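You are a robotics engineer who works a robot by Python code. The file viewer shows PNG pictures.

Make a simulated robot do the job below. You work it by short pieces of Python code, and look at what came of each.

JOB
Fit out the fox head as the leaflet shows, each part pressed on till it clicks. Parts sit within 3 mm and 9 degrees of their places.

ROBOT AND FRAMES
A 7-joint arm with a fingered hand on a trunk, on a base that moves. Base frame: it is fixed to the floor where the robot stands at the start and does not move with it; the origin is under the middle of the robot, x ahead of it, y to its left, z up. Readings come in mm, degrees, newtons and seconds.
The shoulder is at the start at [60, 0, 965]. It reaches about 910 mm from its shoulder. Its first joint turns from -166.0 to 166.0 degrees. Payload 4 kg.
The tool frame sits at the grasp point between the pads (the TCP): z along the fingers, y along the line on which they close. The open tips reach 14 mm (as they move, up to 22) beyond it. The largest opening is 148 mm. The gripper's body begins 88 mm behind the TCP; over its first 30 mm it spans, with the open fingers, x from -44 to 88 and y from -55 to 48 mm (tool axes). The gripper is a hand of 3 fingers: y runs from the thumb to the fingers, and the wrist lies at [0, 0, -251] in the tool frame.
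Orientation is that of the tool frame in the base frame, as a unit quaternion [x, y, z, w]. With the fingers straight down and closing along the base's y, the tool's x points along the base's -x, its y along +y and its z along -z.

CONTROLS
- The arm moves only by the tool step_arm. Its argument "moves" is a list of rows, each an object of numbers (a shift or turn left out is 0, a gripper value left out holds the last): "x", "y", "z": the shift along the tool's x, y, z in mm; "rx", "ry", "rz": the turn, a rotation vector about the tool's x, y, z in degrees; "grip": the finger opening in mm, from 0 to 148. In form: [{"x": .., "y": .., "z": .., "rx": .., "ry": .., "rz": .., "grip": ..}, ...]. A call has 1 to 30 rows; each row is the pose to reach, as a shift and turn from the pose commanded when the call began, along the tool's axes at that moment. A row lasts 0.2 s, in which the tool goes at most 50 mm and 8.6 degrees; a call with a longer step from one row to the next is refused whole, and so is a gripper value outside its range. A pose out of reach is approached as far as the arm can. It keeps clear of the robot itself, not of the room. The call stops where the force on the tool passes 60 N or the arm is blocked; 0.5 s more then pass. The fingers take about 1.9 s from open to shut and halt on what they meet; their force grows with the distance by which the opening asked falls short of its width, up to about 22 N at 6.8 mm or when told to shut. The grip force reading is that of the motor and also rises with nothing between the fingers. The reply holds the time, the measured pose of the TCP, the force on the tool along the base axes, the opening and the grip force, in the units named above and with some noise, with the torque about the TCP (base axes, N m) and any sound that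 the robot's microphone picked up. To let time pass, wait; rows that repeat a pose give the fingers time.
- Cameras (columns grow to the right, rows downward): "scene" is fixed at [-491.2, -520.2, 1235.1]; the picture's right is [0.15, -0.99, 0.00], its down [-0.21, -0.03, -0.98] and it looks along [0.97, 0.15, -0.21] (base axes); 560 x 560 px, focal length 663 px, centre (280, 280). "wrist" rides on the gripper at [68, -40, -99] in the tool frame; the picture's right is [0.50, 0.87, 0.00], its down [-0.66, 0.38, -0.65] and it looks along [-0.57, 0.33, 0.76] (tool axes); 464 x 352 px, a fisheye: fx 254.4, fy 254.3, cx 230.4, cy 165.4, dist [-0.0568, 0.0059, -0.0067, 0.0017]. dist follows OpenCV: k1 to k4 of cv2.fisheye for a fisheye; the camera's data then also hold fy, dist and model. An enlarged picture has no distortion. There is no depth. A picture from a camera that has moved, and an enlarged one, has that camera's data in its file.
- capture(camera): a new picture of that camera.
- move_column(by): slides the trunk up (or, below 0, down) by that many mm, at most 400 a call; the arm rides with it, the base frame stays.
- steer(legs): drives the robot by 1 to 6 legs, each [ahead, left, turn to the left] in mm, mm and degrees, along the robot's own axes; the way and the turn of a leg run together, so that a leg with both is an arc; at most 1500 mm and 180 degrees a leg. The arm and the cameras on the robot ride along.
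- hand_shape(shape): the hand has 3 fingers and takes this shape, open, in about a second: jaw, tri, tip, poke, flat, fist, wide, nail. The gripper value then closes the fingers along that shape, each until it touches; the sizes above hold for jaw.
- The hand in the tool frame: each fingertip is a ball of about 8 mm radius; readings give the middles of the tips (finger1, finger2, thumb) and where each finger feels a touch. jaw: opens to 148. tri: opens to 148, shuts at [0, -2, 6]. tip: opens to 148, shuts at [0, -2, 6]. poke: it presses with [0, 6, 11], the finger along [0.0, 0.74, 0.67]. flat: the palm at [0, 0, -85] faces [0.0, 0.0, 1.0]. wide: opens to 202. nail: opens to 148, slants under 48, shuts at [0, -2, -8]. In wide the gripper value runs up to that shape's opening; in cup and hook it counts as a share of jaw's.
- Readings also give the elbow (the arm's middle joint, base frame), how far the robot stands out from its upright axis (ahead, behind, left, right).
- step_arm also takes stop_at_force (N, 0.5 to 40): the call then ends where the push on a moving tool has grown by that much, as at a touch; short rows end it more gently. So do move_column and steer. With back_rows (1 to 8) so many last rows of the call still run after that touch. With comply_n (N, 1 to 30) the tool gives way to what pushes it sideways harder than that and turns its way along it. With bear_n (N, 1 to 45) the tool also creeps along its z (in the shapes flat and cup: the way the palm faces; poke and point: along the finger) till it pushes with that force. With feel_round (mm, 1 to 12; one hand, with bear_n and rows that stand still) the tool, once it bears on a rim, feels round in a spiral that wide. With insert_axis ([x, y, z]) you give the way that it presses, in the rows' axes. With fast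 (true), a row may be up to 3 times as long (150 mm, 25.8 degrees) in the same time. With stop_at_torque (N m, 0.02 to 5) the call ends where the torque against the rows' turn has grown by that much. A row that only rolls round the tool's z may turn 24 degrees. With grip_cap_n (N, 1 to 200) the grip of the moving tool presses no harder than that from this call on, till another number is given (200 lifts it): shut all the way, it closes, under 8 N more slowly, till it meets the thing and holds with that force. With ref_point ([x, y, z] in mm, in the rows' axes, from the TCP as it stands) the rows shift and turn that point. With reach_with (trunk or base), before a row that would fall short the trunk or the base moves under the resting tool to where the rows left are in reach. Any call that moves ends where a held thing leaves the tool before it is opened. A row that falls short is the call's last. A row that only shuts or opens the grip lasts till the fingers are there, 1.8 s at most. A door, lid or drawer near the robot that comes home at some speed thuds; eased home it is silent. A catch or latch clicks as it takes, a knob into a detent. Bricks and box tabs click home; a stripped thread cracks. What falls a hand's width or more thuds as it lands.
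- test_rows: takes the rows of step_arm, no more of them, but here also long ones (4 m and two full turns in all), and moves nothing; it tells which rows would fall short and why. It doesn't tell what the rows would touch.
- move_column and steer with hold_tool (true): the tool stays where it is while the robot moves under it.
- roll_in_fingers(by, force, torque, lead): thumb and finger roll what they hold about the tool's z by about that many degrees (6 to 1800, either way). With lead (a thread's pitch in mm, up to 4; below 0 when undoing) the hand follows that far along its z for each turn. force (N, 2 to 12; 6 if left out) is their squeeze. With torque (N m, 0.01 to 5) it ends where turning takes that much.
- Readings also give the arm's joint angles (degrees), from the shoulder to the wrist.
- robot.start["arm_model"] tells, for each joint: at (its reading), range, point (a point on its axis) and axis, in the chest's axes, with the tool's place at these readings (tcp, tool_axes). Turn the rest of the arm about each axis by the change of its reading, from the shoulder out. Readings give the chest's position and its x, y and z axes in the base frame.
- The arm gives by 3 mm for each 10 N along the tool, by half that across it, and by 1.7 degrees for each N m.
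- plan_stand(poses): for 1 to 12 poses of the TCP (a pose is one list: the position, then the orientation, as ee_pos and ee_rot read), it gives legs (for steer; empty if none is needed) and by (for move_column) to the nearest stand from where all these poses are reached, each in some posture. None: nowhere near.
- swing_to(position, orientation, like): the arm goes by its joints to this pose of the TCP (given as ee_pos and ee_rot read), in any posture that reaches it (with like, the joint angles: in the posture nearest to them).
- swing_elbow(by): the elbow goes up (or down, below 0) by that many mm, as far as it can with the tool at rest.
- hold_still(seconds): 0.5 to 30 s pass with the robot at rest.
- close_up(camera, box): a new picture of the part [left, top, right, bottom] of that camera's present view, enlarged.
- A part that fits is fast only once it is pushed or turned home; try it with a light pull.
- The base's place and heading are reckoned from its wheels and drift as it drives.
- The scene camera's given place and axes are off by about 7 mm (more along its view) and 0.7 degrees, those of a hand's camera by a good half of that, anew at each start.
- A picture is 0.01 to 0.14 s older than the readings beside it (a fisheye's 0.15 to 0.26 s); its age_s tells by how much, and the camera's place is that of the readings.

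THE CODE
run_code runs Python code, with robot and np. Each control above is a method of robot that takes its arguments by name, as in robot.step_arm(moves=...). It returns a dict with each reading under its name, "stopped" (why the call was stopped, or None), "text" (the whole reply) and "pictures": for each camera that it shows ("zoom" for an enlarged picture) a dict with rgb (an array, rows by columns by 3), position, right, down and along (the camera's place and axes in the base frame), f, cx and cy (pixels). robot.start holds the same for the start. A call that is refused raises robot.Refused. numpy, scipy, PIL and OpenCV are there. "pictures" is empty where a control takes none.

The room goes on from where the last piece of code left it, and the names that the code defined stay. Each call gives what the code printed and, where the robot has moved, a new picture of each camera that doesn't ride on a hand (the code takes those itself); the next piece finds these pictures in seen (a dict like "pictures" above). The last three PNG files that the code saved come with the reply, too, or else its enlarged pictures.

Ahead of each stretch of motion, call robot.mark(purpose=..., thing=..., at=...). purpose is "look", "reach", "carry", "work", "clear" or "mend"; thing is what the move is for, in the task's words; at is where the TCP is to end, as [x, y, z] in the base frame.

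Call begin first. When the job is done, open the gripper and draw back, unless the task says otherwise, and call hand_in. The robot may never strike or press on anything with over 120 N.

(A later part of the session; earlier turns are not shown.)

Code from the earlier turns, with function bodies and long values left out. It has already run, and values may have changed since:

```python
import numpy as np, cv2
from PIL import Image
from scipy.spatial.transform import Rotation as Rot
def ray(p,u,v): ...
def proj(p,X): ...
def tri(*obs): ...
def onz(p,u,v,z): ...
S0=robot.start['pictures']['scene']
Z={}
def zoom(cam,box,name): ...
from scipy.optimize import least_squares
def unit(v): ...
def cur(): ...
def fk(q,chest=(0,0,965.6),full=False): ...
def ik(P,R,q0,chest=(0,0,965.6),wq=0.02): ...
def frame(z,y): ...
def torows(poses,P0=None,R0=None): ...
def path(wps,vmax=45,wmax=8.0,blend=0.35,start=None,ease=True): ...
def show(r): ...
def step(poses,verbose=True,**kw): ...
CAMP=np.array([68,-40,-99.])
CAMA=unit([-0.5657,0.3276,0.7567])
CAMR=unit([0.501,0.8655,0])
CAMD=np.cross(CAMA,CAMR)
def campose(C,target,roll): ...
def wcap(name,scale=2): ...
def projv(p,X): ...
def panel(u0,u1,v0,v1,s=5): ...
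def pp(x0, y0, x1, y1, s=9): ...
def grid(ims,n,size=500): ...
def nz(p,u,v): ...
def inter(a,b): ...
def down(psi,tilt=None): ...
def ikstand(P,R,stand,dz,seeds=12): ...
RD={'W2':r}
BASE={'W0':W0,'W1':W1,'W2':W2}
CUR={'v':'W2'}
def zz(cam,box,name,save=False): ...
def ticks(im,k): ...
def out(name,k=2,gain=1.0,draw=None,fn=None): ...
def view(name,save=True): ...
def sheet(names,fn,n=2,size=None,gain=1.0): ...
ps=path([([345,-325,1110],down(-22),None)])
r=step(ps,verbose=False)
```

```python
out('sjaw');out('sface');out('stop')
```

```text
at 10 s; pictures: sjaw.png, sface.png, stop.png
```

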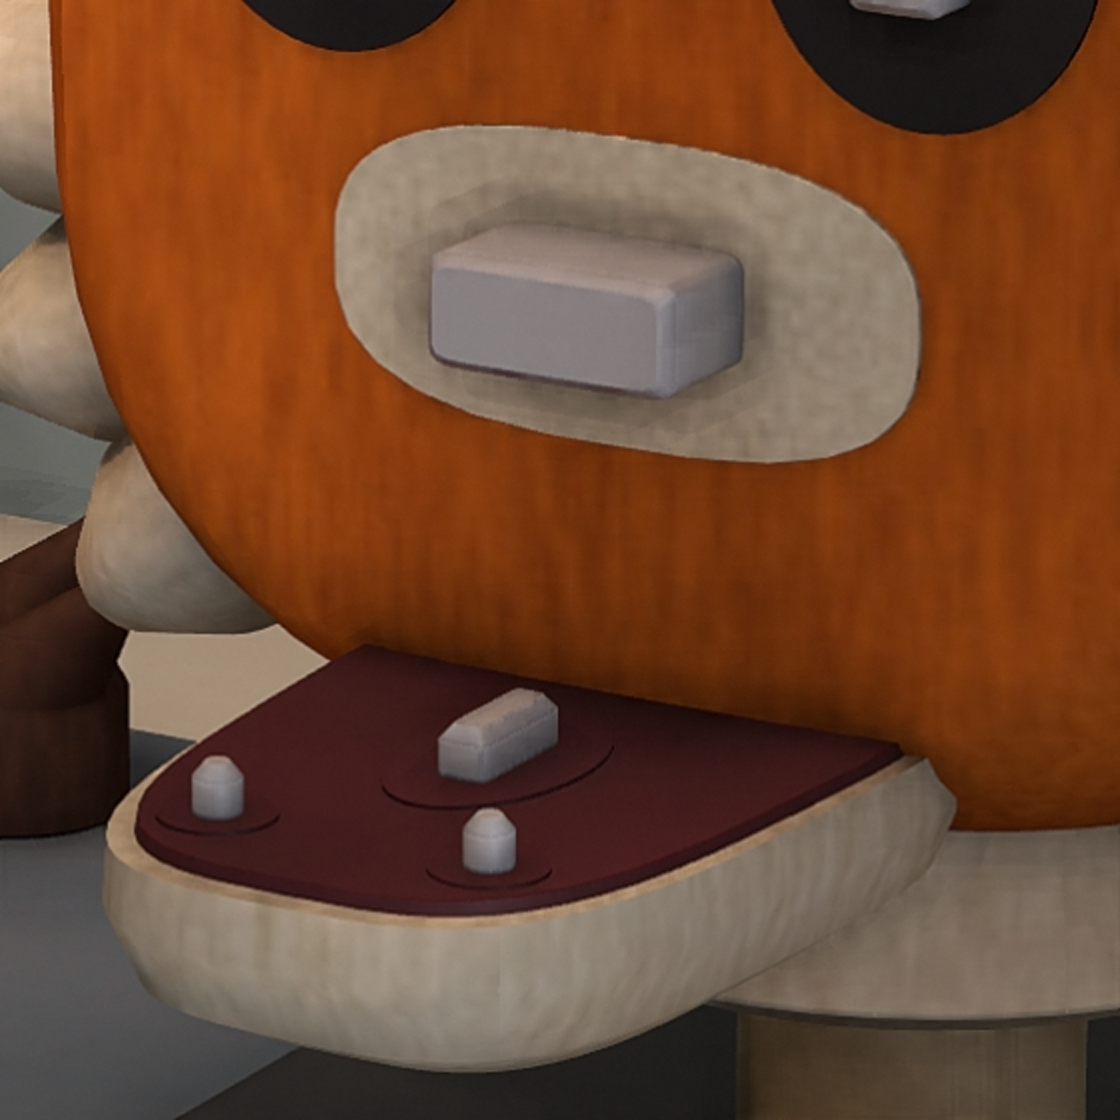

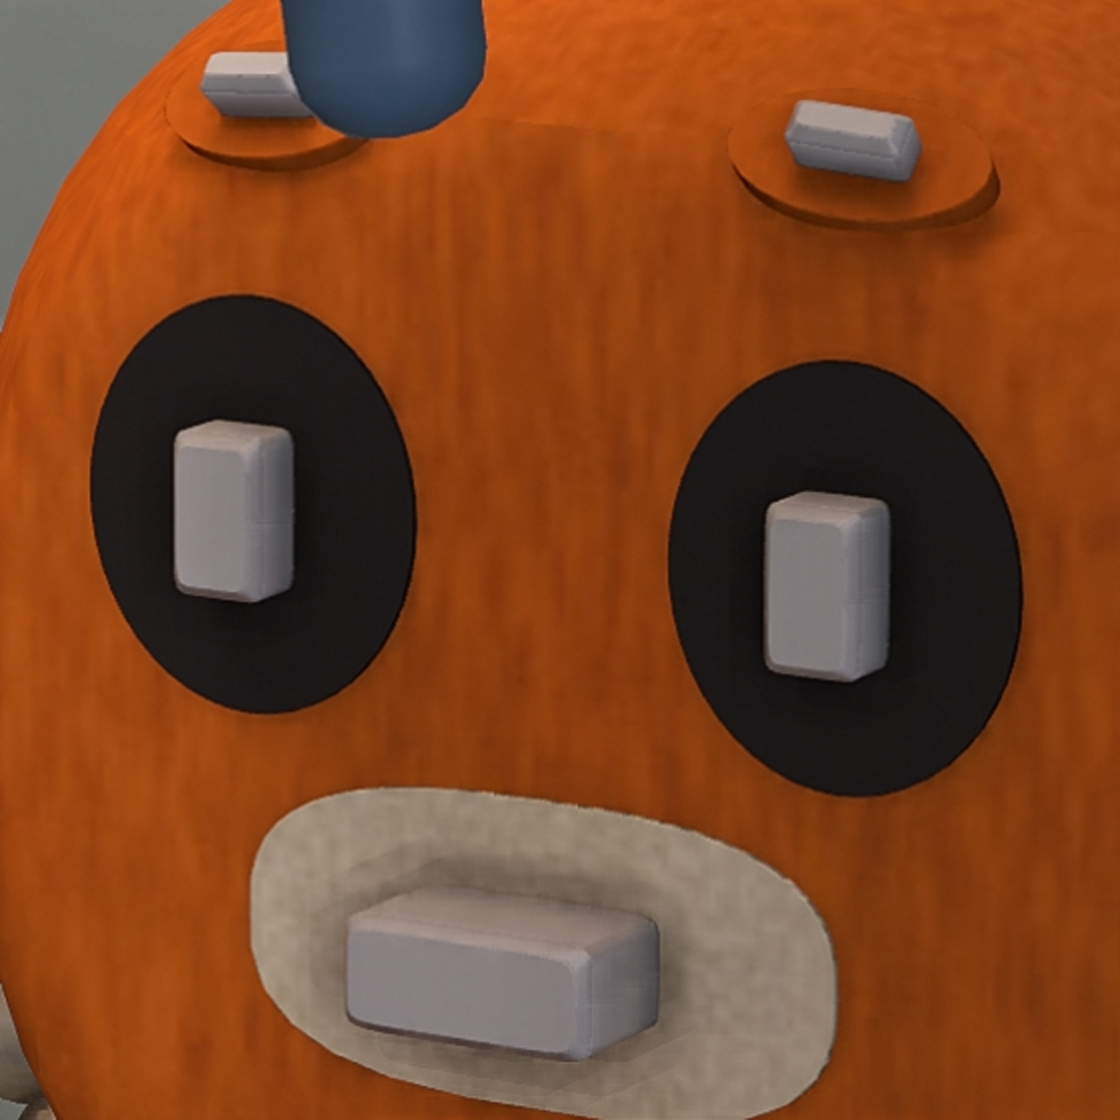

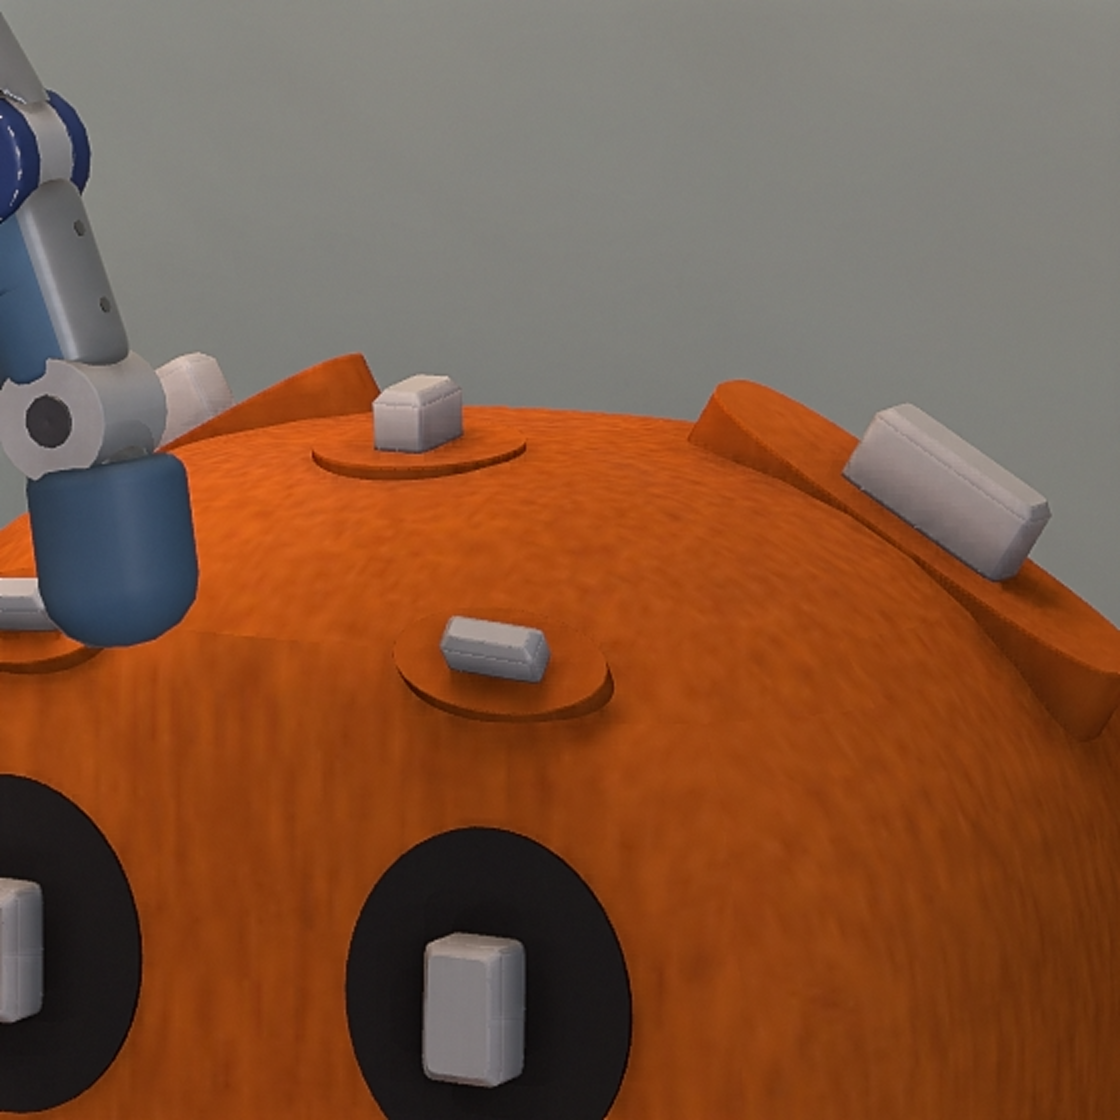

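```python
out('s4hand');out('seye');sheet(['w4snout','w4ear','w4eye','w4plate'],'sh',2,gain=1.3)
```

```text
at 10 s; pictures: s4hand.png, seye.png, sh.png
```

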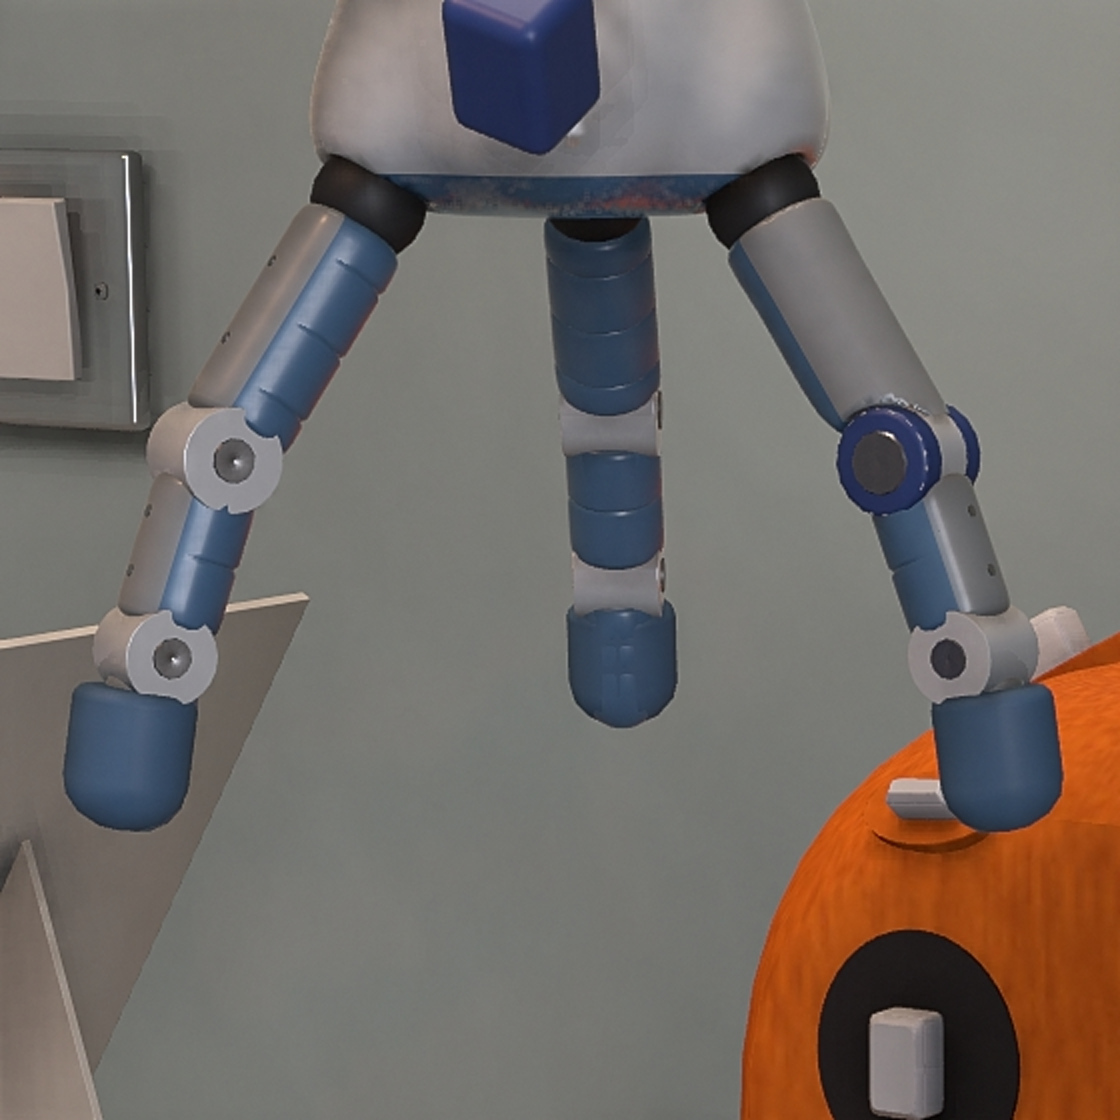

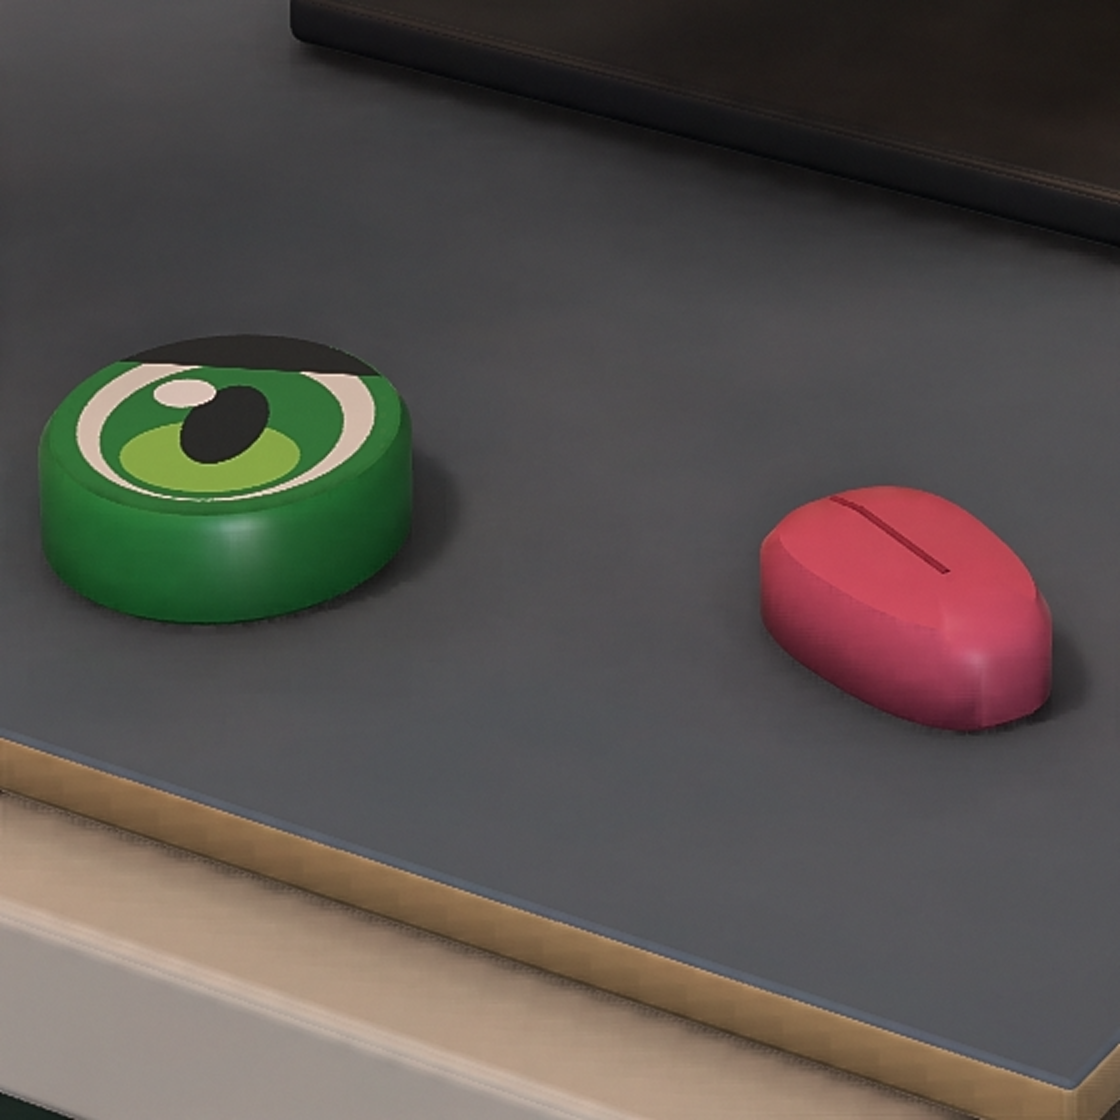

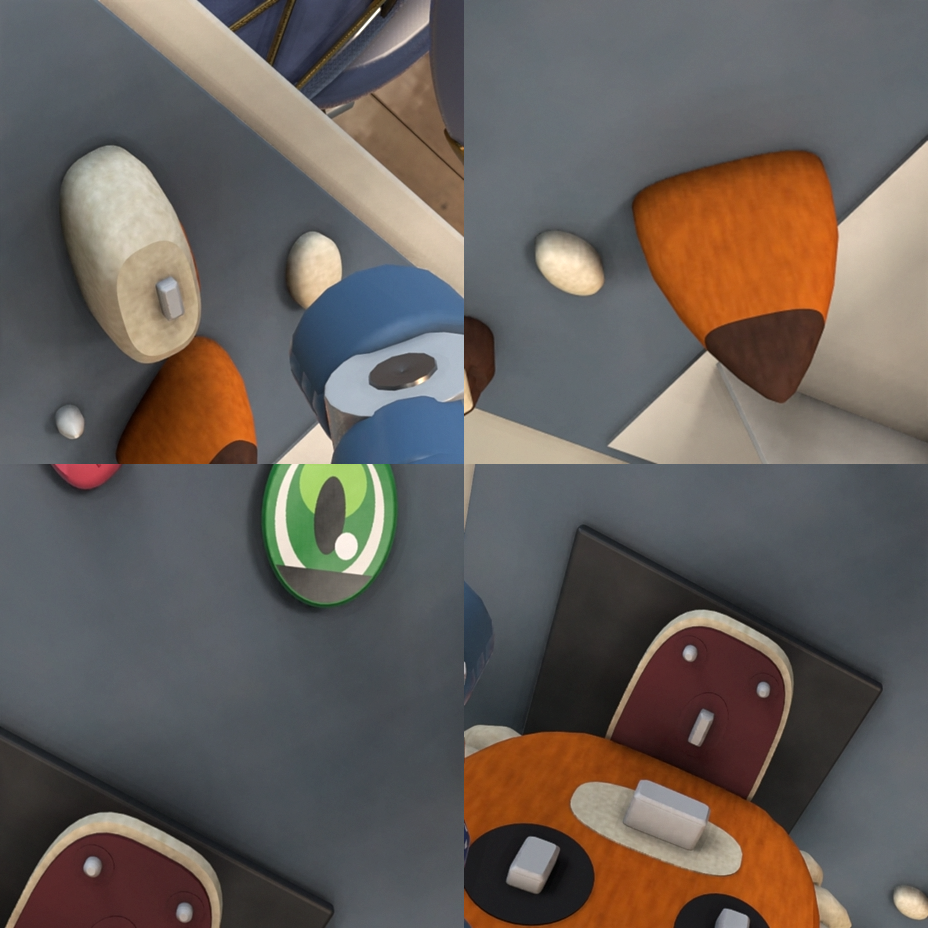

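```python
for v in ['W2','W3','W4']:
    rr=RD[v];P_,R_=np.array(rr['ee_pos']),Rot.from_quat(rr['ee_rot']);p=BASE[v]
    Rc=np.c_[p['right'],p['down'],p['along']]
    print(v,R_.inv().apply(p['position']-P_),np.degrees(Rot.from_matrix(R_.as_matrix().T@Rc@np.c_[CAMR,CAMD,CAMA].T).as_rotvec()).round(2).tolist(), p['position']-P_-R_.apply(CAMP))
OBS=[]  # feature, pic, u, v, sigma px
def ob(f,pic,u,v,k=2,s=1.5): OBS.append((f,pic,(u+.5)/k,(v+.5)/k,s))
for f,l in {'toothR':[('sjaw',217,760),('w4jaw',724,461),('w2head',263,280)],'toothL':[('sjaw',490,813),('w4jaw',451,327),('w2head',257,350)],
 'tonguepeg':[('sjaw',501,708),('w4jaw',490,602),('w2head',381,313)],'snoutpeg':[('sjaw',545,329),('w4face',614,209),('w2head',419,455)],
 'eyeL':[('sface',805,596),('w4face',251,356),('w2head',443,719)],'eyeR':[('sface',211,519),('w4face',773,547),('w2head',476,573)],
 'browR':[('w4top',605,246),('w2head',520,821)]}.items():
    for o in l:ob(f,*o)
ob('gspot','seye',185,393);ob('gspot','w4eye',346,82,1);ob('gspot','w3eye',380,266,1);ob('gspot','a',200,198,1)
ob('glid1','seye',120,361);ob('glid1','w4eye',373,112,1);ob('glid2','seye',381,375);ob('glid2','w4eye',275,101,1)
ob('tgF','seye',947,571);ob('tgF','w3eye',263,319,1);ob('tgB','seye',832,497);ob('tgB','w3eye',303,329,1)
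ob('matc','seye',1072,1085);ob('matc','w3eye',125,218,1)
ob('plateR','w4plate',417,222,1,2);ob('plateR','w3plate',300,108,1,2)
ob('tooth1','w3teeth',110,200,1,2);ob('tooth1','w4snout',70,432,1,3)
ob('nosepeg','w4snout',171,300,1,2);ob('nosepeg','w3snout',183,56,1,2);ob('nosepeg','f',247,206,1,2)
ob('leafc','w3ear',322,368,1);ob('leafc','w4ear',144,445,1)
ob('bspot','w2beye',494,310);ob('bspot','beye1',691-464,299,1)
HOBS=[] # kind,finger,side,pic,u,v,view
AZ={'1':29.8,'2':149.9,'t':-90.2}
def hob(kind,fg,side,pic,u,v,vw,k=2,s=1.5):HOBS.append((kind,fg,side,pic,(u+.5)/k,(v+.5)/k,vw,s))
hob('d','1',-1,'s4hand',172,658,'W4');hob('d','t',1,'s4hand',948,658,'W4');hob('d','1',-1,'s3hand',131,645,'W3');hob('d','2',1,'s3hand',973,633,'W3')
hob('d','t',-1,'s2hand',114,696,'W2');hob('d','2',1,'s2hand',914,644,'W2')
hob('m','1',-1,'s4hand',234,461,'W4');hob('m','1',-1,'s3hand',182,456,'W3');hob('m','2',1,'s3hand',921,453,'W3');hob('m','2',1,'s2hand',827,454,'W2')
for fg,pic,u,v,vw in [('1','s4hand',128,831,'W4'),('t','s4hand',1001,831,'W4'),('2','s4hand',623,727,'W4'),('1','s3hand',132,814,'W3'),('t','s3hand',647,870,'W3'),('2','s3hand',970,795,'W3'),('t','s2hand',82,867,'W2'),('1','s2hand',586,649,'W2'),('2','s2hand',985,803,'W2')]:hob('tip',fg,0,pic,u,v,vw,2,3)
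zz('wrist',[370,125,430,185],'w4f1m');zz('wrist',[355,60,415,120],'w4f1');zz('wrist',[58,60,118,120],'w4t');zz('wrist',[205,215,265,275],'w4f2')
sheet(['w4f1m','w4f1','w4t','w4f2'],'sh',2,gain=1.3)
```

```text
W2 [ 68.7 -40.1 -99.4] [0.12, -0.03, 0.03] [0.3 0.6 0.4]
W3 [ 71.7 -40.1 -99. ] [-0.01, -0.07, -0.03] [-1.8  3.3  0. ]
W4 [ 68.9 -39.6 -99.7] [0.09, -0.04, 0.04] [-0.7  0.7  0.7]
at 10 s; pictures: sh.png
```

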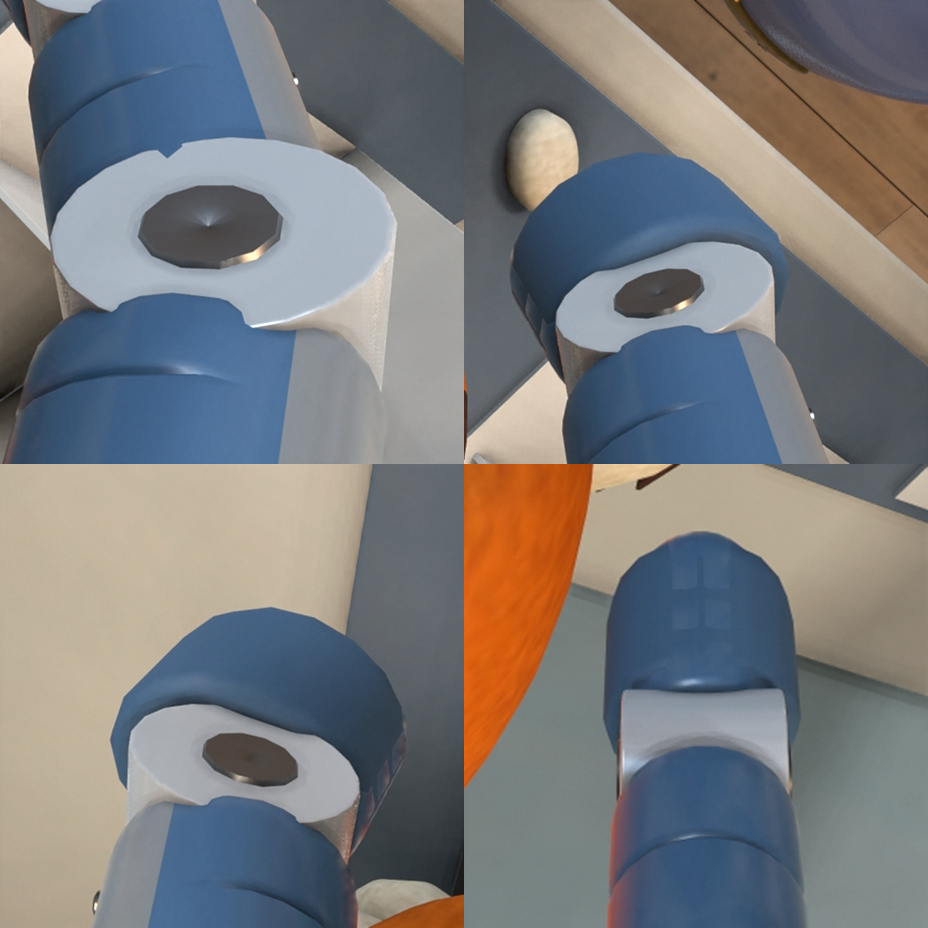

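```python
hob('m','1',-1,'w4f1m',209,222,'W4',1,3);hob('d','1',-1,'w4f1',658-464,292,'W4',1,2);hob('d','t',1,'w4t',250,758-464,'W4',1,2)
RCT=np.c_[CAMR,CAMD,CAMA]   # camera axes in the tool
def orth(p):
    return Rot.from_matrix(np.c_[p['right'],p['down'],p['along']]).as_matrix()
def toolpose(p):
    Rt=orth(p)@RCT.T;return np.array(p['position'])-Rt@CAMP,Rt
CAL={'w':np.zeros(6),'s':np.zeros(6),'old':np.zeros(3),'v':{}}
def rv(x):return Rot.from_rotvec(np.radians(x)).as_matrix()
def truetool(vw,cal):
    P,Rt=toolpose(BASE[vw])
    d=cal['v'].get(vw)
    if d is not None:P=P+d[:3];Rt=rv(d[3:])@Rt
    if vw in('W0','W1'):
        Rz=rv([0,0,cal['old'][2]]);P=Rz@P+np.r_[cal['old'][:2],0];Rt=Rz@Rt
    return P,Rt
def cam(pic,cal=None):
    """corrected copy of a picture's camera data"""
    cal=cal or CAL;p=Z[pic] if isinstance(pic,str) else pic;vw=p['view'];M=np.c_[p['right'],p['down'],p['along']]
    if vw=='S':
        o=np.array(p['position'])+cal['s'][:3];M=rv(cal['s'][3:])@M
    else:
        P0,R0=toolpose(BASE[vw]);P,Rt=truetool(vw,cal)
        o=P+Rt@(CAMP+cal['w'][:3]);M=Rt@rv(cal['w'][3:])@R0.T@M
    q={k:v for k,v in p.items() if k!='rgb'};q.update(position=o,right=M[:,0],down=M[:,1],along=M[:,2]);return q
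def hpt(kind,fg,side,hp):
    a=np.radians(AZ[fg]);er=np.array([np.cos(a),np.sin(a),0]);et=np.array([-np.sin(a),np.cos(a),0])
    if kind=='tip':return er*(82+hp[6])+[0,0,14+hp[7]]
    i=0 if kind=='d' else 3
    return er*hp[i]+et*side*(hp[i+2]+(hp[8] if fg=='t' else 0))+[0,0,hp[i+1]]
PT={}
def BA(verbose=True,sv=0.6,sr=0.06):
    feats=sorted({o[0] for o in OBS if sum(1 for x in OBS if x[0]==o[0])>1})
    vws=sorted({Z[o[1]]['view'] for o in OBS}-{'S'}|{h[6] for h in HOBS})
    X0=[tri(*[(cam(o[1]),o[2],o[3]) for o in OBS if o[0]==f])[0] for f in feats]
    x0=np.r_[np.zeros(15),[80,-20,9,70,-48,9,0,0,0],np.zeros(6*len(vws)),np.ravel(X0)]
    def un(x):
        cal={'w':x[:6],'s':x[6:12],'old':x[12:15],'v':{v:x[24+6*i:30+6*i] for i,v in enumerate(vws)}}
        return cal,x[15:24],dict(zip(feats,x[24+6*len(vws):].reshape(-1,3)))
    def f(x,rep=False):
        cal,hp,X=un(x);res=[];cc={}
        def C_(n):
            if n not in cc:cc[n]=cam(n,cal)
            return cc[n]
        for ft,pic,u,v,s in OBS:
            if ft in X:
                e=proj(C_(pic),X[ft])-[u,v];res+=list(e/s)
                if rep and np.abs(e/s).max()>1.5:print('  ',ft,pic,e)
        for kind,fg,side,pic,u,v,vw,s in HOBS:
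            P,Rt=truetool(vw,cal);e=proj(C_(pic),P+Rt@hpt(kind,fg,side,hp))-[u,v];res+=list(e/s)
            if rep and np.abs(e/s).max()>1.5:print('  ',kind,fg,pic,e)
        res+=list(x[:3]/3)+list(x[3:6]/.4)+list(x[6:9]/9)+list(x[9:12]/.7)+list(x[12:15]/[8,8,.7])+[hp[6]/2,hp[7]/.7,hp[8]/.7]
        for v in vws:res+=list(cal['v'][v]/[sv,sv,sv,sr,sr,sr])
        return np.array(res)
    s=least_squares(f,x0,loss='soft_l1',x_scale='jac');cal,hp,X=un(s.x);CAL.update(cal);PT.update(X)
    if verbose:
        f(s.x,True);sd=np.sqrt(np.diag(np.linalg.inv(s.jac.T@s.jac)))
        print('cost',s.cost,len(s.fun));print('w',cal['w'].round(2).tolist(),sd[:6].round(2).tolist());print('s',cal['s'].round(2).tolist(),'old',cal['old'],'hp',hp)
        for v in vws:print(v,cal['v'][v].round(2).tolist())
        for i,ft in enumerate(feats):print(ft,X[ft],sd[24+6*len(vws)+3*i:][:3])
BA()
```

```text
eyeR w4face [ 2.7 -0.1]
cost 33.078784408913876 182
w [2.89, -4.18, -2.33, -0.58, -0.29, 0.77] [0.47, 0.43, 0.98, 0.15, 0.13, 0.18]
s [-2.62, 3.8, -6.89, -0.21, -0.59, -0.48] old [-0.3 -3.7 -0.4] hp [ 78.6 -15.8   7.8  66.9 -47.8   8.8   2.   -0.1   1.4]
W0 [0.05, 0.05, 0.04, 0.0, -0.0, 0.0]
W1 [-0.05, -0.07, -0.01, -0.0, 0.0, -0.0]
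W2 [-1.59, 1.24, -0.04, -0.04, 0.02, -0.02]
W3 [0.19, -0.36, 0.26, 0.29, -0.0, -0.36]
W4 [0.53, -0.25, -0.21, -0.03, -0.01, 0.05]
browR [ 482.6 -360.5 1077. ] [1.4 0.8 1.1]
bspot [763.2  83.7 840.6] [ 7.2  2.5 16.8]
eyeL [ 442.6 -434.6 1019.7] [1.4 1.  1.3]
eyeR [ 474.7 -356.9 1019.6] [1.2 0.9 1.2]
glid1 [ 307.2 -296.3  825.3] [1.2 1.  1.6]
glid2 [ 308.5 -334.6  825.4] [1.2 1.  1.6]
gspot [ 299.  -308.3  825.3] [1.2 1.  1.6]
leafc [ 785.5 -178.2  814.3] [3.7 2.  4. ]
matc [ 173.9 -449.   807.6] [2.1 1.3 1.9]
nosepeg [ 346.6 -193.2  899.7] [1.1 1.  1.4]
plateR [ 454.1 -287.   816.6] [1.4 1.4 3.4]
snoutpeg [ 449.7 -392.1  966.4] [1.3 0.9 1.3]
tgB [ 288.1 -403.   822.4] [1.8 1.1 1.8]
tgF [ 267.  -421.7  823.8] [1.9 1.1 1.8]
tonguepeg [ 439.8 -388.   920.5] [1.2 0.9 1.5]
tooth1 [ 442.6 -188.8  830.7] [1.3 1.4 3.5]
toothL [ 400.6 -392.1  920.2] [1.1 0.9 1.5]
toothR [ 414.7 -356.9  920.3] [1.1 0.8 1.4]
at 10 s; pictures: none, as the robot has not moved
```

```python
def chk(zn):
    z=Z[zn];b=BASE[z['view']];h=z['rgb'].shape[0]
    uu,vv=np.meshgrid(np.arange(h)+.5,np.arange(h)+.5)
    D=((uu-z['cx'])/z['f'])[...,None]*z['right']+((vv-z['cy'])/z['f'])[...,None]*z['down']+z['along']
    a,c=projv(b,b['position']+100*D)
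    im=cv2.remap(b['rgb'],(a-.5).astype('f4'),(c-.5).astype('f4'),cv2.INTER_CUBIC)
    g=lambda x:cv2.GaussianBlur(cv2.cvtColor(x,cv2.COLOR_RGB2GRAY).astype('f4'),(0,0),3)
    M=np.eye(2,3,dtype='f4');cc,M=cv2.findTransformECC(g(z['rgb']),g(im),M,cv2.MOTION_AFFINE)
    print(zn,round(cc,3),z['f'],z['cx'],z['cy'],(M@[h/2,h/2,1]-h/2).round(2).tolist(),M[:,:2].round(4).tolist(),z['position']-b['position'])
for zn in ['w3eye','w3ear','w3snout','w3plate','w4face','w4snout','w4eye','w2head']:chk(zn)
for ft,pic,u,v,s in OBS:
    if ft in PT and Z[pic]['view'] in('W3',):
        c=dict(CAL);c['v']={};print(ft,pic,proj(cam(pic,c),PT[ft])-[u,v],Z[pic]['f'])
```

```text
w3eye 0.617 444.3 705.8 597.1 [0.3, 0.37] [[0.9690999984741211, 0.06369999796152115], [0.02239999920129776, 1.0250999927520752]] [0. 0. 0.]
w3ear 0.995 931.6 118.7 388.4 [-1.32, -0.56] [[0.9945999979972839, 0.0006000000284984708], [0.0034000000450760126, 0.9962000250816345]] [0. 0. 0.]
w3snout 0.796 857.8 583.3 768.7 [1.94, 5.38] [[0.9886999726295471, -0.008500000461935997], [0.034699998795986176, 0.8449000120162964]] [0. 0. 0.]
w3plate 0.992 799.9 576.1 432.3 [-0.56, -0.32] [[0.9987000226974487, -0.000699999975040555], [-0.00039999998989515007, 0.9976999759674072]] [0. 0. 0.]
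w4face 0.99 855.2 532.6 182.3 [-0.8, -0.88] [[0.9991999864578247, -0.0015999999595806003], [0.0005000000237487257, 0.9986000061035156]] [0. 0. 0.]
w4snout 0.96 727.9 -146.0 612.4 [1.37, 2.38] [[0.9900000095367432, -0.00930000003427267], [-0.022199999541044235, 0.9868999719619751]] [0. 0. 0.]
w4eye 0.897 810.4 285.0 660.6 [-1.33, 6.29] [[0.9850000143051147, -0.009100000374019146], [-0.02199999988079071, 0.9330999851226807]] [0. 0. 0.]
w2head 0.984 944.8 441.0 -226.6 [-1.02, 0.25] [[0.9976000189781189, -0.0034000000450760126], [-0.0006000000284984708, 1.0029000043869019]] [0. 0. 0.]
gspot w3eye [ 1.4 -5.6] 444.3
tgF w3eye [ 1.1 -5.9] 444.3
tgB w3eye [ 1.2 -5.6] 444.3
matc w3eye [ 1.1 -8. ] 444.3
plateR w3plate [ 1.2 -3.7] 799.9
tooth1 w3teeth [ 2.3 -2.3] 816.5
nosepeg w3snout [ 3.6 -4.3] 857.8
leafc w3ear [-0.9  0.4] 931.6
at 10 s; pictures: none, as the robot has not moved
```

```python
for sv,sr in [(0.3,0.03),(1.5,0.05),(1.0,0.2)]:
    print('==',sv,sr);BA(True,sv,sr)
```

```text
== 0.3 0.03
   snoutpeg w4face [2.3 0.3]
   eyeR w4face [ 4.  -0.1]
   gspot w3eye [ 0.6 -4.5]
   glid1 w4eye [-2.3  0. ]
   tgF w3eye [ 0.8 -4.3]
   tgB w3eye [ 0.8 -4.1]
   matc w3eye [ 0.9 -5.6]
   d 1 s3hand [-4.4  0. ]
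   m 1 s3hand [-4.8 -0.1]
cost 43.5050981916118 182
w [3.81, -4.35, -1.95, -0.71, -0.46, 1.05] [0.64, 0.48, 1.01, 0.15, 0.11, 0.13]
s [-0.95, 6.72, -7.58, -0.26, -0.64, -0.61] old [-0.8 -3.2 -0.3] hp [ 78.7 -16.    8.3  67.  -47.9   9.5   1.8  -0.2   2.1]
W0 [0.01, 0.01, 0.0, 0.0, -0.0, 0.0]
W1 [-0.01, -0.01, -0.0, -0.0, 0.0, -0.0]
W2 [-0.43, 0.51, -0.02, -0.02, 0.01, -0.01]
W3 [0.11, -0.36, 0.15, 0.06, 0.0, -0.04]
W4 [0.16, -0.03, -0.12, -0.02, -0.0, 0.01]
browR [ 481.4 -361.1 1077.5] [1.1 0.6 1.1]
bspot [766.8  81.3 834.5] [ 5.6  2.  14.1]
eyeL [ 440.9 -434.4 1020.6] [1.1 0.8 1.2]
eyeR [ 473.6 -357.  1020.3] [0.9 0.8 1.1]
glid1 [ 307.4 -296.1  826.3] [1.1 0.9 1.5]
glid2 [ 308.5 -334.3  826.5] [1.  0.8 1.5]
gspot [ 299.2 -308.   826.4] [1.1 0.8 1.4]
leafc [ 786.5 -179.9  815.7] [2.5 1.3 2.9]
matc [ 174.3 -448.1  808.6] [1.9 0.9 1.6]
nosepeg [ 347.1 -193.7  900.6] [1.  0.9 1.3]
plateR [ 454.3 -287.6  818.8] [1.3 1.4 3.3]
snoutpeg [ 448.5 -392.   967.3] [1.  0.7 1.3]
tgB [ 288.1 -402.5  823.5] [1.7 0.9 1.6]
tgF [ 267.  -421.1  824.9] [1.7 0.9 1.6]
tonguepeg [ 438.7 -387.9  921.6] [0.8 0.7 1.4]
tooth1 [ 442.9 -189.8  833.2] [1.2 1.2 3.3]
toothL [ 399.5 -391.9  921.3] [0.8 0.7 1.4]
toothR [ 413.8 -356.8  921.3] [0.8 0.6 1.3]
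== 1.5 0.05
   eyeR w4face [ 2.8 -0.2]
   gspot w3eye [ 0.  -2.9]
   tgF w3eye [ 0.7 -2.5]
   tgB w3eye [ 0.7 -2.4]
   matc w3eye [ 0.9 -3.7]
cost 29.13304579183736 182
w [2.46, -4.63, -2.64, -0.58, -0.09, 0.46] [0.53, 0.45, 1.02, 0.15, 0.14, 0.2]
s [-2.31, -3.37, -8.65, -0.11, -0.66, -0.1] old [ 1.  -5.9 -0.4] hp [ 78.7 -15.7   8.   67.  -47.7   8.8   2.2  -0.    0.8]
W0 [0.42, 0.29, 0.28, 0.0, -0.0, 0.0]
W1 [-0.38, -0.47, -0.09, -0.0, 0.0, -0.0]
W2 [-3.78, 2.01, 0.41, -0.03, 0.01, 0.0]
W3 [0.2, 0.01, 0.4, 0.24, -0.0, -0.11]
W4 [2.13, -1.24, -0.92, -0.03, -0.0, 0.03]
browR [ 483.1 -360.7 1076.4] [2.  1.5 1.5]
bspot [758.1  87.1 850.5] [ 8.1  2.9 18.7]
eyeL [ 444.  -434.9 1018.9] [2.  1.7 1.6]
eyeR [ 475.4 -357.  1019. ] [1.9 1.5 1.5]
glid1 [ 307.7 -297.1  824.4] [1.9 1.6 2. ]
glid2 [ 309.2 -335.5  824.4] [1.9 1.6 2. ]
gspot [ 299.6 -309.1  824.2] [1.8 1.6 2. ]
leafc [ 789.9 -175.   808.8] [3.8 2.2 4.2]
matc [ 175.4 -450.9  806. ] [2.5 2.1 2.3]
nosepeg [ 346.6 -193.7  899. ] [1.6 1.5 1.8]
plateR [ 455.2 -286.9  814.4] [1.9 1.8 3.8]
snoutpeg [ 450.8 -392.3  965.6] [1.9 1.6 1.7]
tgB [ 289.6 -404.   821. ] [2.2 1.8 2.2]
tgF [ 268.6 -422.9  822.4] [2.3 1.9 2.2]
tonguepeg [ 440.8 -388.2  919.7] [1.9 1.6 1.8]
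tooth1 [ 442.8 -188.4  829. ] [1.7 1.7 3.9]
toothL [ 401.7 -392.5  919.3] [1.8 1.6 1.8]
toothR [ 415.6 -357.2  919.5] [1.8 1.5 1.8]
== 1.0 0.2
cost 19.565255035617596 182
w [2.42, -4.11, -2.54, -0.45, -0.18, 0.55] [0.5, 0.5, 1.0, 0.19, 0.15, 0.2]
s [-2.84, 2.9, -5.64, -0.19, -0.5, -0.45] old [-0.2 -4.3 -0.4] hp [ 78.6 -15.7   7.8  66.8 -47.7   8.7   2.1  -0.    0.8]
W0 [0.14, 0.12, 0.1, 0.03, -0.05, 0.02]
W1 [-0.15, -0.18, -0.03, -0.04, 0.04, -0.04]
W2 [-1.26, 1.37, -0.34, -0.09, 0.15, -0.17]
W3 [0.27, -0.43, 0.33, 0.36, -0.02, -0.63]
W4 [0.68, -0.42, 0.01, -0.02, -0.06, 0.11]
browR [ 483.6 -360.  1076.6] [1.7 1.2 1.3]
bspot [762.1  84.5 841.3] [ 7.9  3.1 18.6]
eyeL [ 443.8 -434.7 1019.3] [1.7 1.3 1.5]
eyeR [ 475.5 -356.9 1019.2] [1.6 1.2 1.3]
glid1 [ 306.9 -296.6  825.2] [1.6 1.3 1.8]
glid2 [ 308.4 -335.   825.2] [1.7 1.4 1.9]
gspot [ 298.7 -308.6  825.2] [1.6 1.3 1.8]
leafc [ 782.6 -177.2  815.4] [4.5 2.3 4.9]
matc [ 173.2 -449.4  807.8] [2.5 1.8 2.2]
nosepeg [ 346.  -193.1  899.5] [1.3 1.2 1.6]
plateR [ 453.5 -286.6  816.3] [1.7 1.7 3.6]
snoutpeg [ 450.5 -392.2  965.9] [1.6 1.3 1.5]
tgB [ 287.4 -403.2  822.4] [2.1 1.5 2.1]
tgF [ 266.3 -422.   823.9] [2.2 1.6 2.1]
tonguepeg [ 440.4 -388.   920. ] [1.6 1.3 1.7]
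tooth1 [ 442.1 -188.5  830. ] [1.5 1.6 3.7]
toothL [ 401.1 -392.2  919.8] [1.5 1.3 1.6]
toothR [ 415.1 -356.9  919.9] [1.5 1.2 1.6]
at 10 s; pictures: none, as the robot has not moved
```

```python
def T(*obs,k=2):
    return tri(*[(cam(o[0]),(o[1]+.5)/(o[3] if len(o)>3 else k),(o[2]+.5)/(o[3] if len(o)>3 else k)) for o in obs])
def ONZ(pic,u,v,z,k=2):return onz(cam(pic),(u+.5)/k,(v+.5)/k,z)
def onplane(pic,u,v,P,n,k=2):
    o,d=ray(cam(pic),(u+.5)/k,(v+.5)/k);return o+d*((np.array(P)-o)@n)/(d@n)
HA=-22.2
NN=unit([np.cos(np.radians(HA)),np.sin(np.radians(HA)),0]);AA=np.cross([0,0,1],NN);UP=np.array([0,0,1.])
def H(X):return np.array([X@NN,X@AA,X[2]])
def B_(n,a,z):return NN*n+AA*a+UP*z
for k in ['snoutpeg','eyeL','eyeR','tonguepeg','toothL','toothR','browR']:print(k,H(PT[k]))
for n,o in {'patchL':[('sface',845,578),('w4face',231,405)],'patchR':[('sface',253,504),('w4face',751,587)],'snoutseat':[('sjaw',628,294),('w4face',570,284)],
  'snout base top L':[('sjaw',740,256),('w4face',486,268)],'toothL seat':[('sjaw',489,866),('w4jaw',457,303)],'toothR seat':[('sjaw',218,812),('w4jaw',727,438)],'tongue seat':[('sjaw',498,760),('w4jaw',498,573)],
  'jaw corner R':[('sjaw',367,645),('w4jaw',662,852)],'jaw corner L':[('sjaw',897,742),('w4jaw',163,630)]}.items():
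    X,e=T(*o);print(n,H(X),e)
for u,v in [(434,262),(670,292),(670,398),(434,362)]:print('snoutpeg corner',H(onplane('sjaw',u,v,PT['snoutpeg']+NN*1.5,NN)))
for u,v in [(497,551),(524,561),(483,655),(455,642),(447,636),(490,657),(540,535),(500,517)]:print('tongue peg',H(ONZ('w4jaw',u,v,PT['tonguepeg'][2]-1)))
for u,v in [(427,312),(481,312)]:print('tooth peg',H(ONZ('w4jaw',u,v,917)))
for u,v in [(762,600),(1052,680),(975,728),(830,690)]:print('tongue',ONZ('seye',u,v,807.8))
```

```text
snoutpeg [ 565.3 -192.9  965.9]
eyeL [ 575.2 -234.7 1019.3]
eyeR [ 575.1 -150.8 1019.2]
tonguepeg [ 554.4 -192.8  920. ]
toothL [ 519.6 -211.6  919.8]
toothR [ 519.2 -173.6  919.9]
browR [ 583.8 -150.6 1076.6]
patchL [ 585.9 -234.9 1019.7] [0.5, 0.5]
patchR [ 586.1 -150.2 1019.2] [0.3, 0.3]
snoutseat [ 584.8 -194.   966.3] [0.4, 0.4]
snout base top L [ 583.7 -209.3  973.1] [0.7, 0.7]
toothL seat [ 519.2 -211.9  913.5] [0.1, 0.1]
toothR seat [ 519.  -173.8  913.5] [0.2, 0.2]
tongue seat [ 553.5 -192.9  913.5] [0.3, 0.3]
jaw corner R [ 587.  -153.3  912.5] [0.7, 0.7]
jaw corner L [ 586.5 -231.   912.9] [0.6, 0.6]
snoutpeg corner [ 566.8 -175.8  971.8]
snoutpeg corner [ 566.8 -209.5  972.7]
snoutpeg corner [ 566.8 -209.6  959.3]
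snoutpeg corner [ 566.8 -175.9  958.9]
tongue peg [ 546.8 -194.4  919. ]
tongue peg [ 546.4 -190.7  919. ]
tongue peg [ 563.1 -190.   919. ]
tongue peg [ 563.1 -194.2  919. ]
tongue peg [ 562.7 -195.5  919. ]
tongue peg [ 562.9 -189.1  919. ]
tongue peg [ 541.6 -190.3  919. ]
tongue peg [ 541.8 -196.   919. ]
tooth peg [ 520.5 -214.7  917. ]
tooth peg [ 517.1 -208.8  917. ]
tongue [ 284.4 -393.9  807.8]
tongue [ 268.7 -436.1  807.8]
tongue [ 254.5 -427.4  807.8]
tongue [ 261.4 -406.8  807.8]
at 10 s; pictures: none, as the robot has not moved
```

```python
def lean(R,toward,deg):
    """move the wrist toward the horizontal direction by deg"""
    ax=np.cross([0,0,1],unit(toward));return Rot.from_rotvec(ax*np.radians(deg))*R
def azv(a):return np.array([np.cos(np.radians(a)),np.sin(np.radians(a)),0])
MAT=807.5
tb=azv(41.7);Rg=lean(down(41.7-90),-tb,2.5)
Pg=np.array([272,-416,MAT+15.5])-tb*10
ps=path([(Pg+[0,0,45],Rg,66)])
print(robot.test_rows(moves=torows(ps))['text'])
r=step(ps,verbose=False);show(r);print(r['fingertips'])
view('W5');
def zat(camn,X,mm,name):
    p=cam(BASE[CUR['v']]) if camn=='wrist' else cam(SB);u,v=proj(p,X)
    h=max(p['f']*mm/2/np.linalg.norm(np.array(X)-p['position']),20)
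    return zz(camn,[u-h,v-h,u+h,v+h],name)
SB=dict(S0);SB['view']='S'
for k in BASE:BASE[k]['view']=k
zat('wrist',[272,-416,815],75,'w5t');out('w5t');zat('scene',[268,-420,850],150,'s5t');out('s5t')
```

```text
every row is in reach
fingertips at the last pose, as now bent (base frame): [[248.0, -343.0, 865.0], [343.0, -449.0, 865.0], [204.0, -478.0, 860.0]]
{'stopped': None, 'time_s': 11.7, 'ee_pos': [263.6, -421.8, 869.2], 'ee_rot': [0.409, 0.912, 0.021, 0.009], 'ft_force': [0.0, 0.1, -0.1], 'ft_torque': [-0.01, 0.0, -0.01], 'finger_gap': 65.2, 'gripper_force': 0.1, 'joint angles': [48.3, 30.0, -6.4, 87.9, 6.1, 63.6, -121.5], 'elbow': [193.2, -132.5, 1238.0]}
[[34.3, 19.0, 6.0], [-33.6, 19.0, 6.1], [-0.2, -40.8, 6.0]]
at 12 s; pictures: scene, W5.png, w5t.png, s5t.png
```

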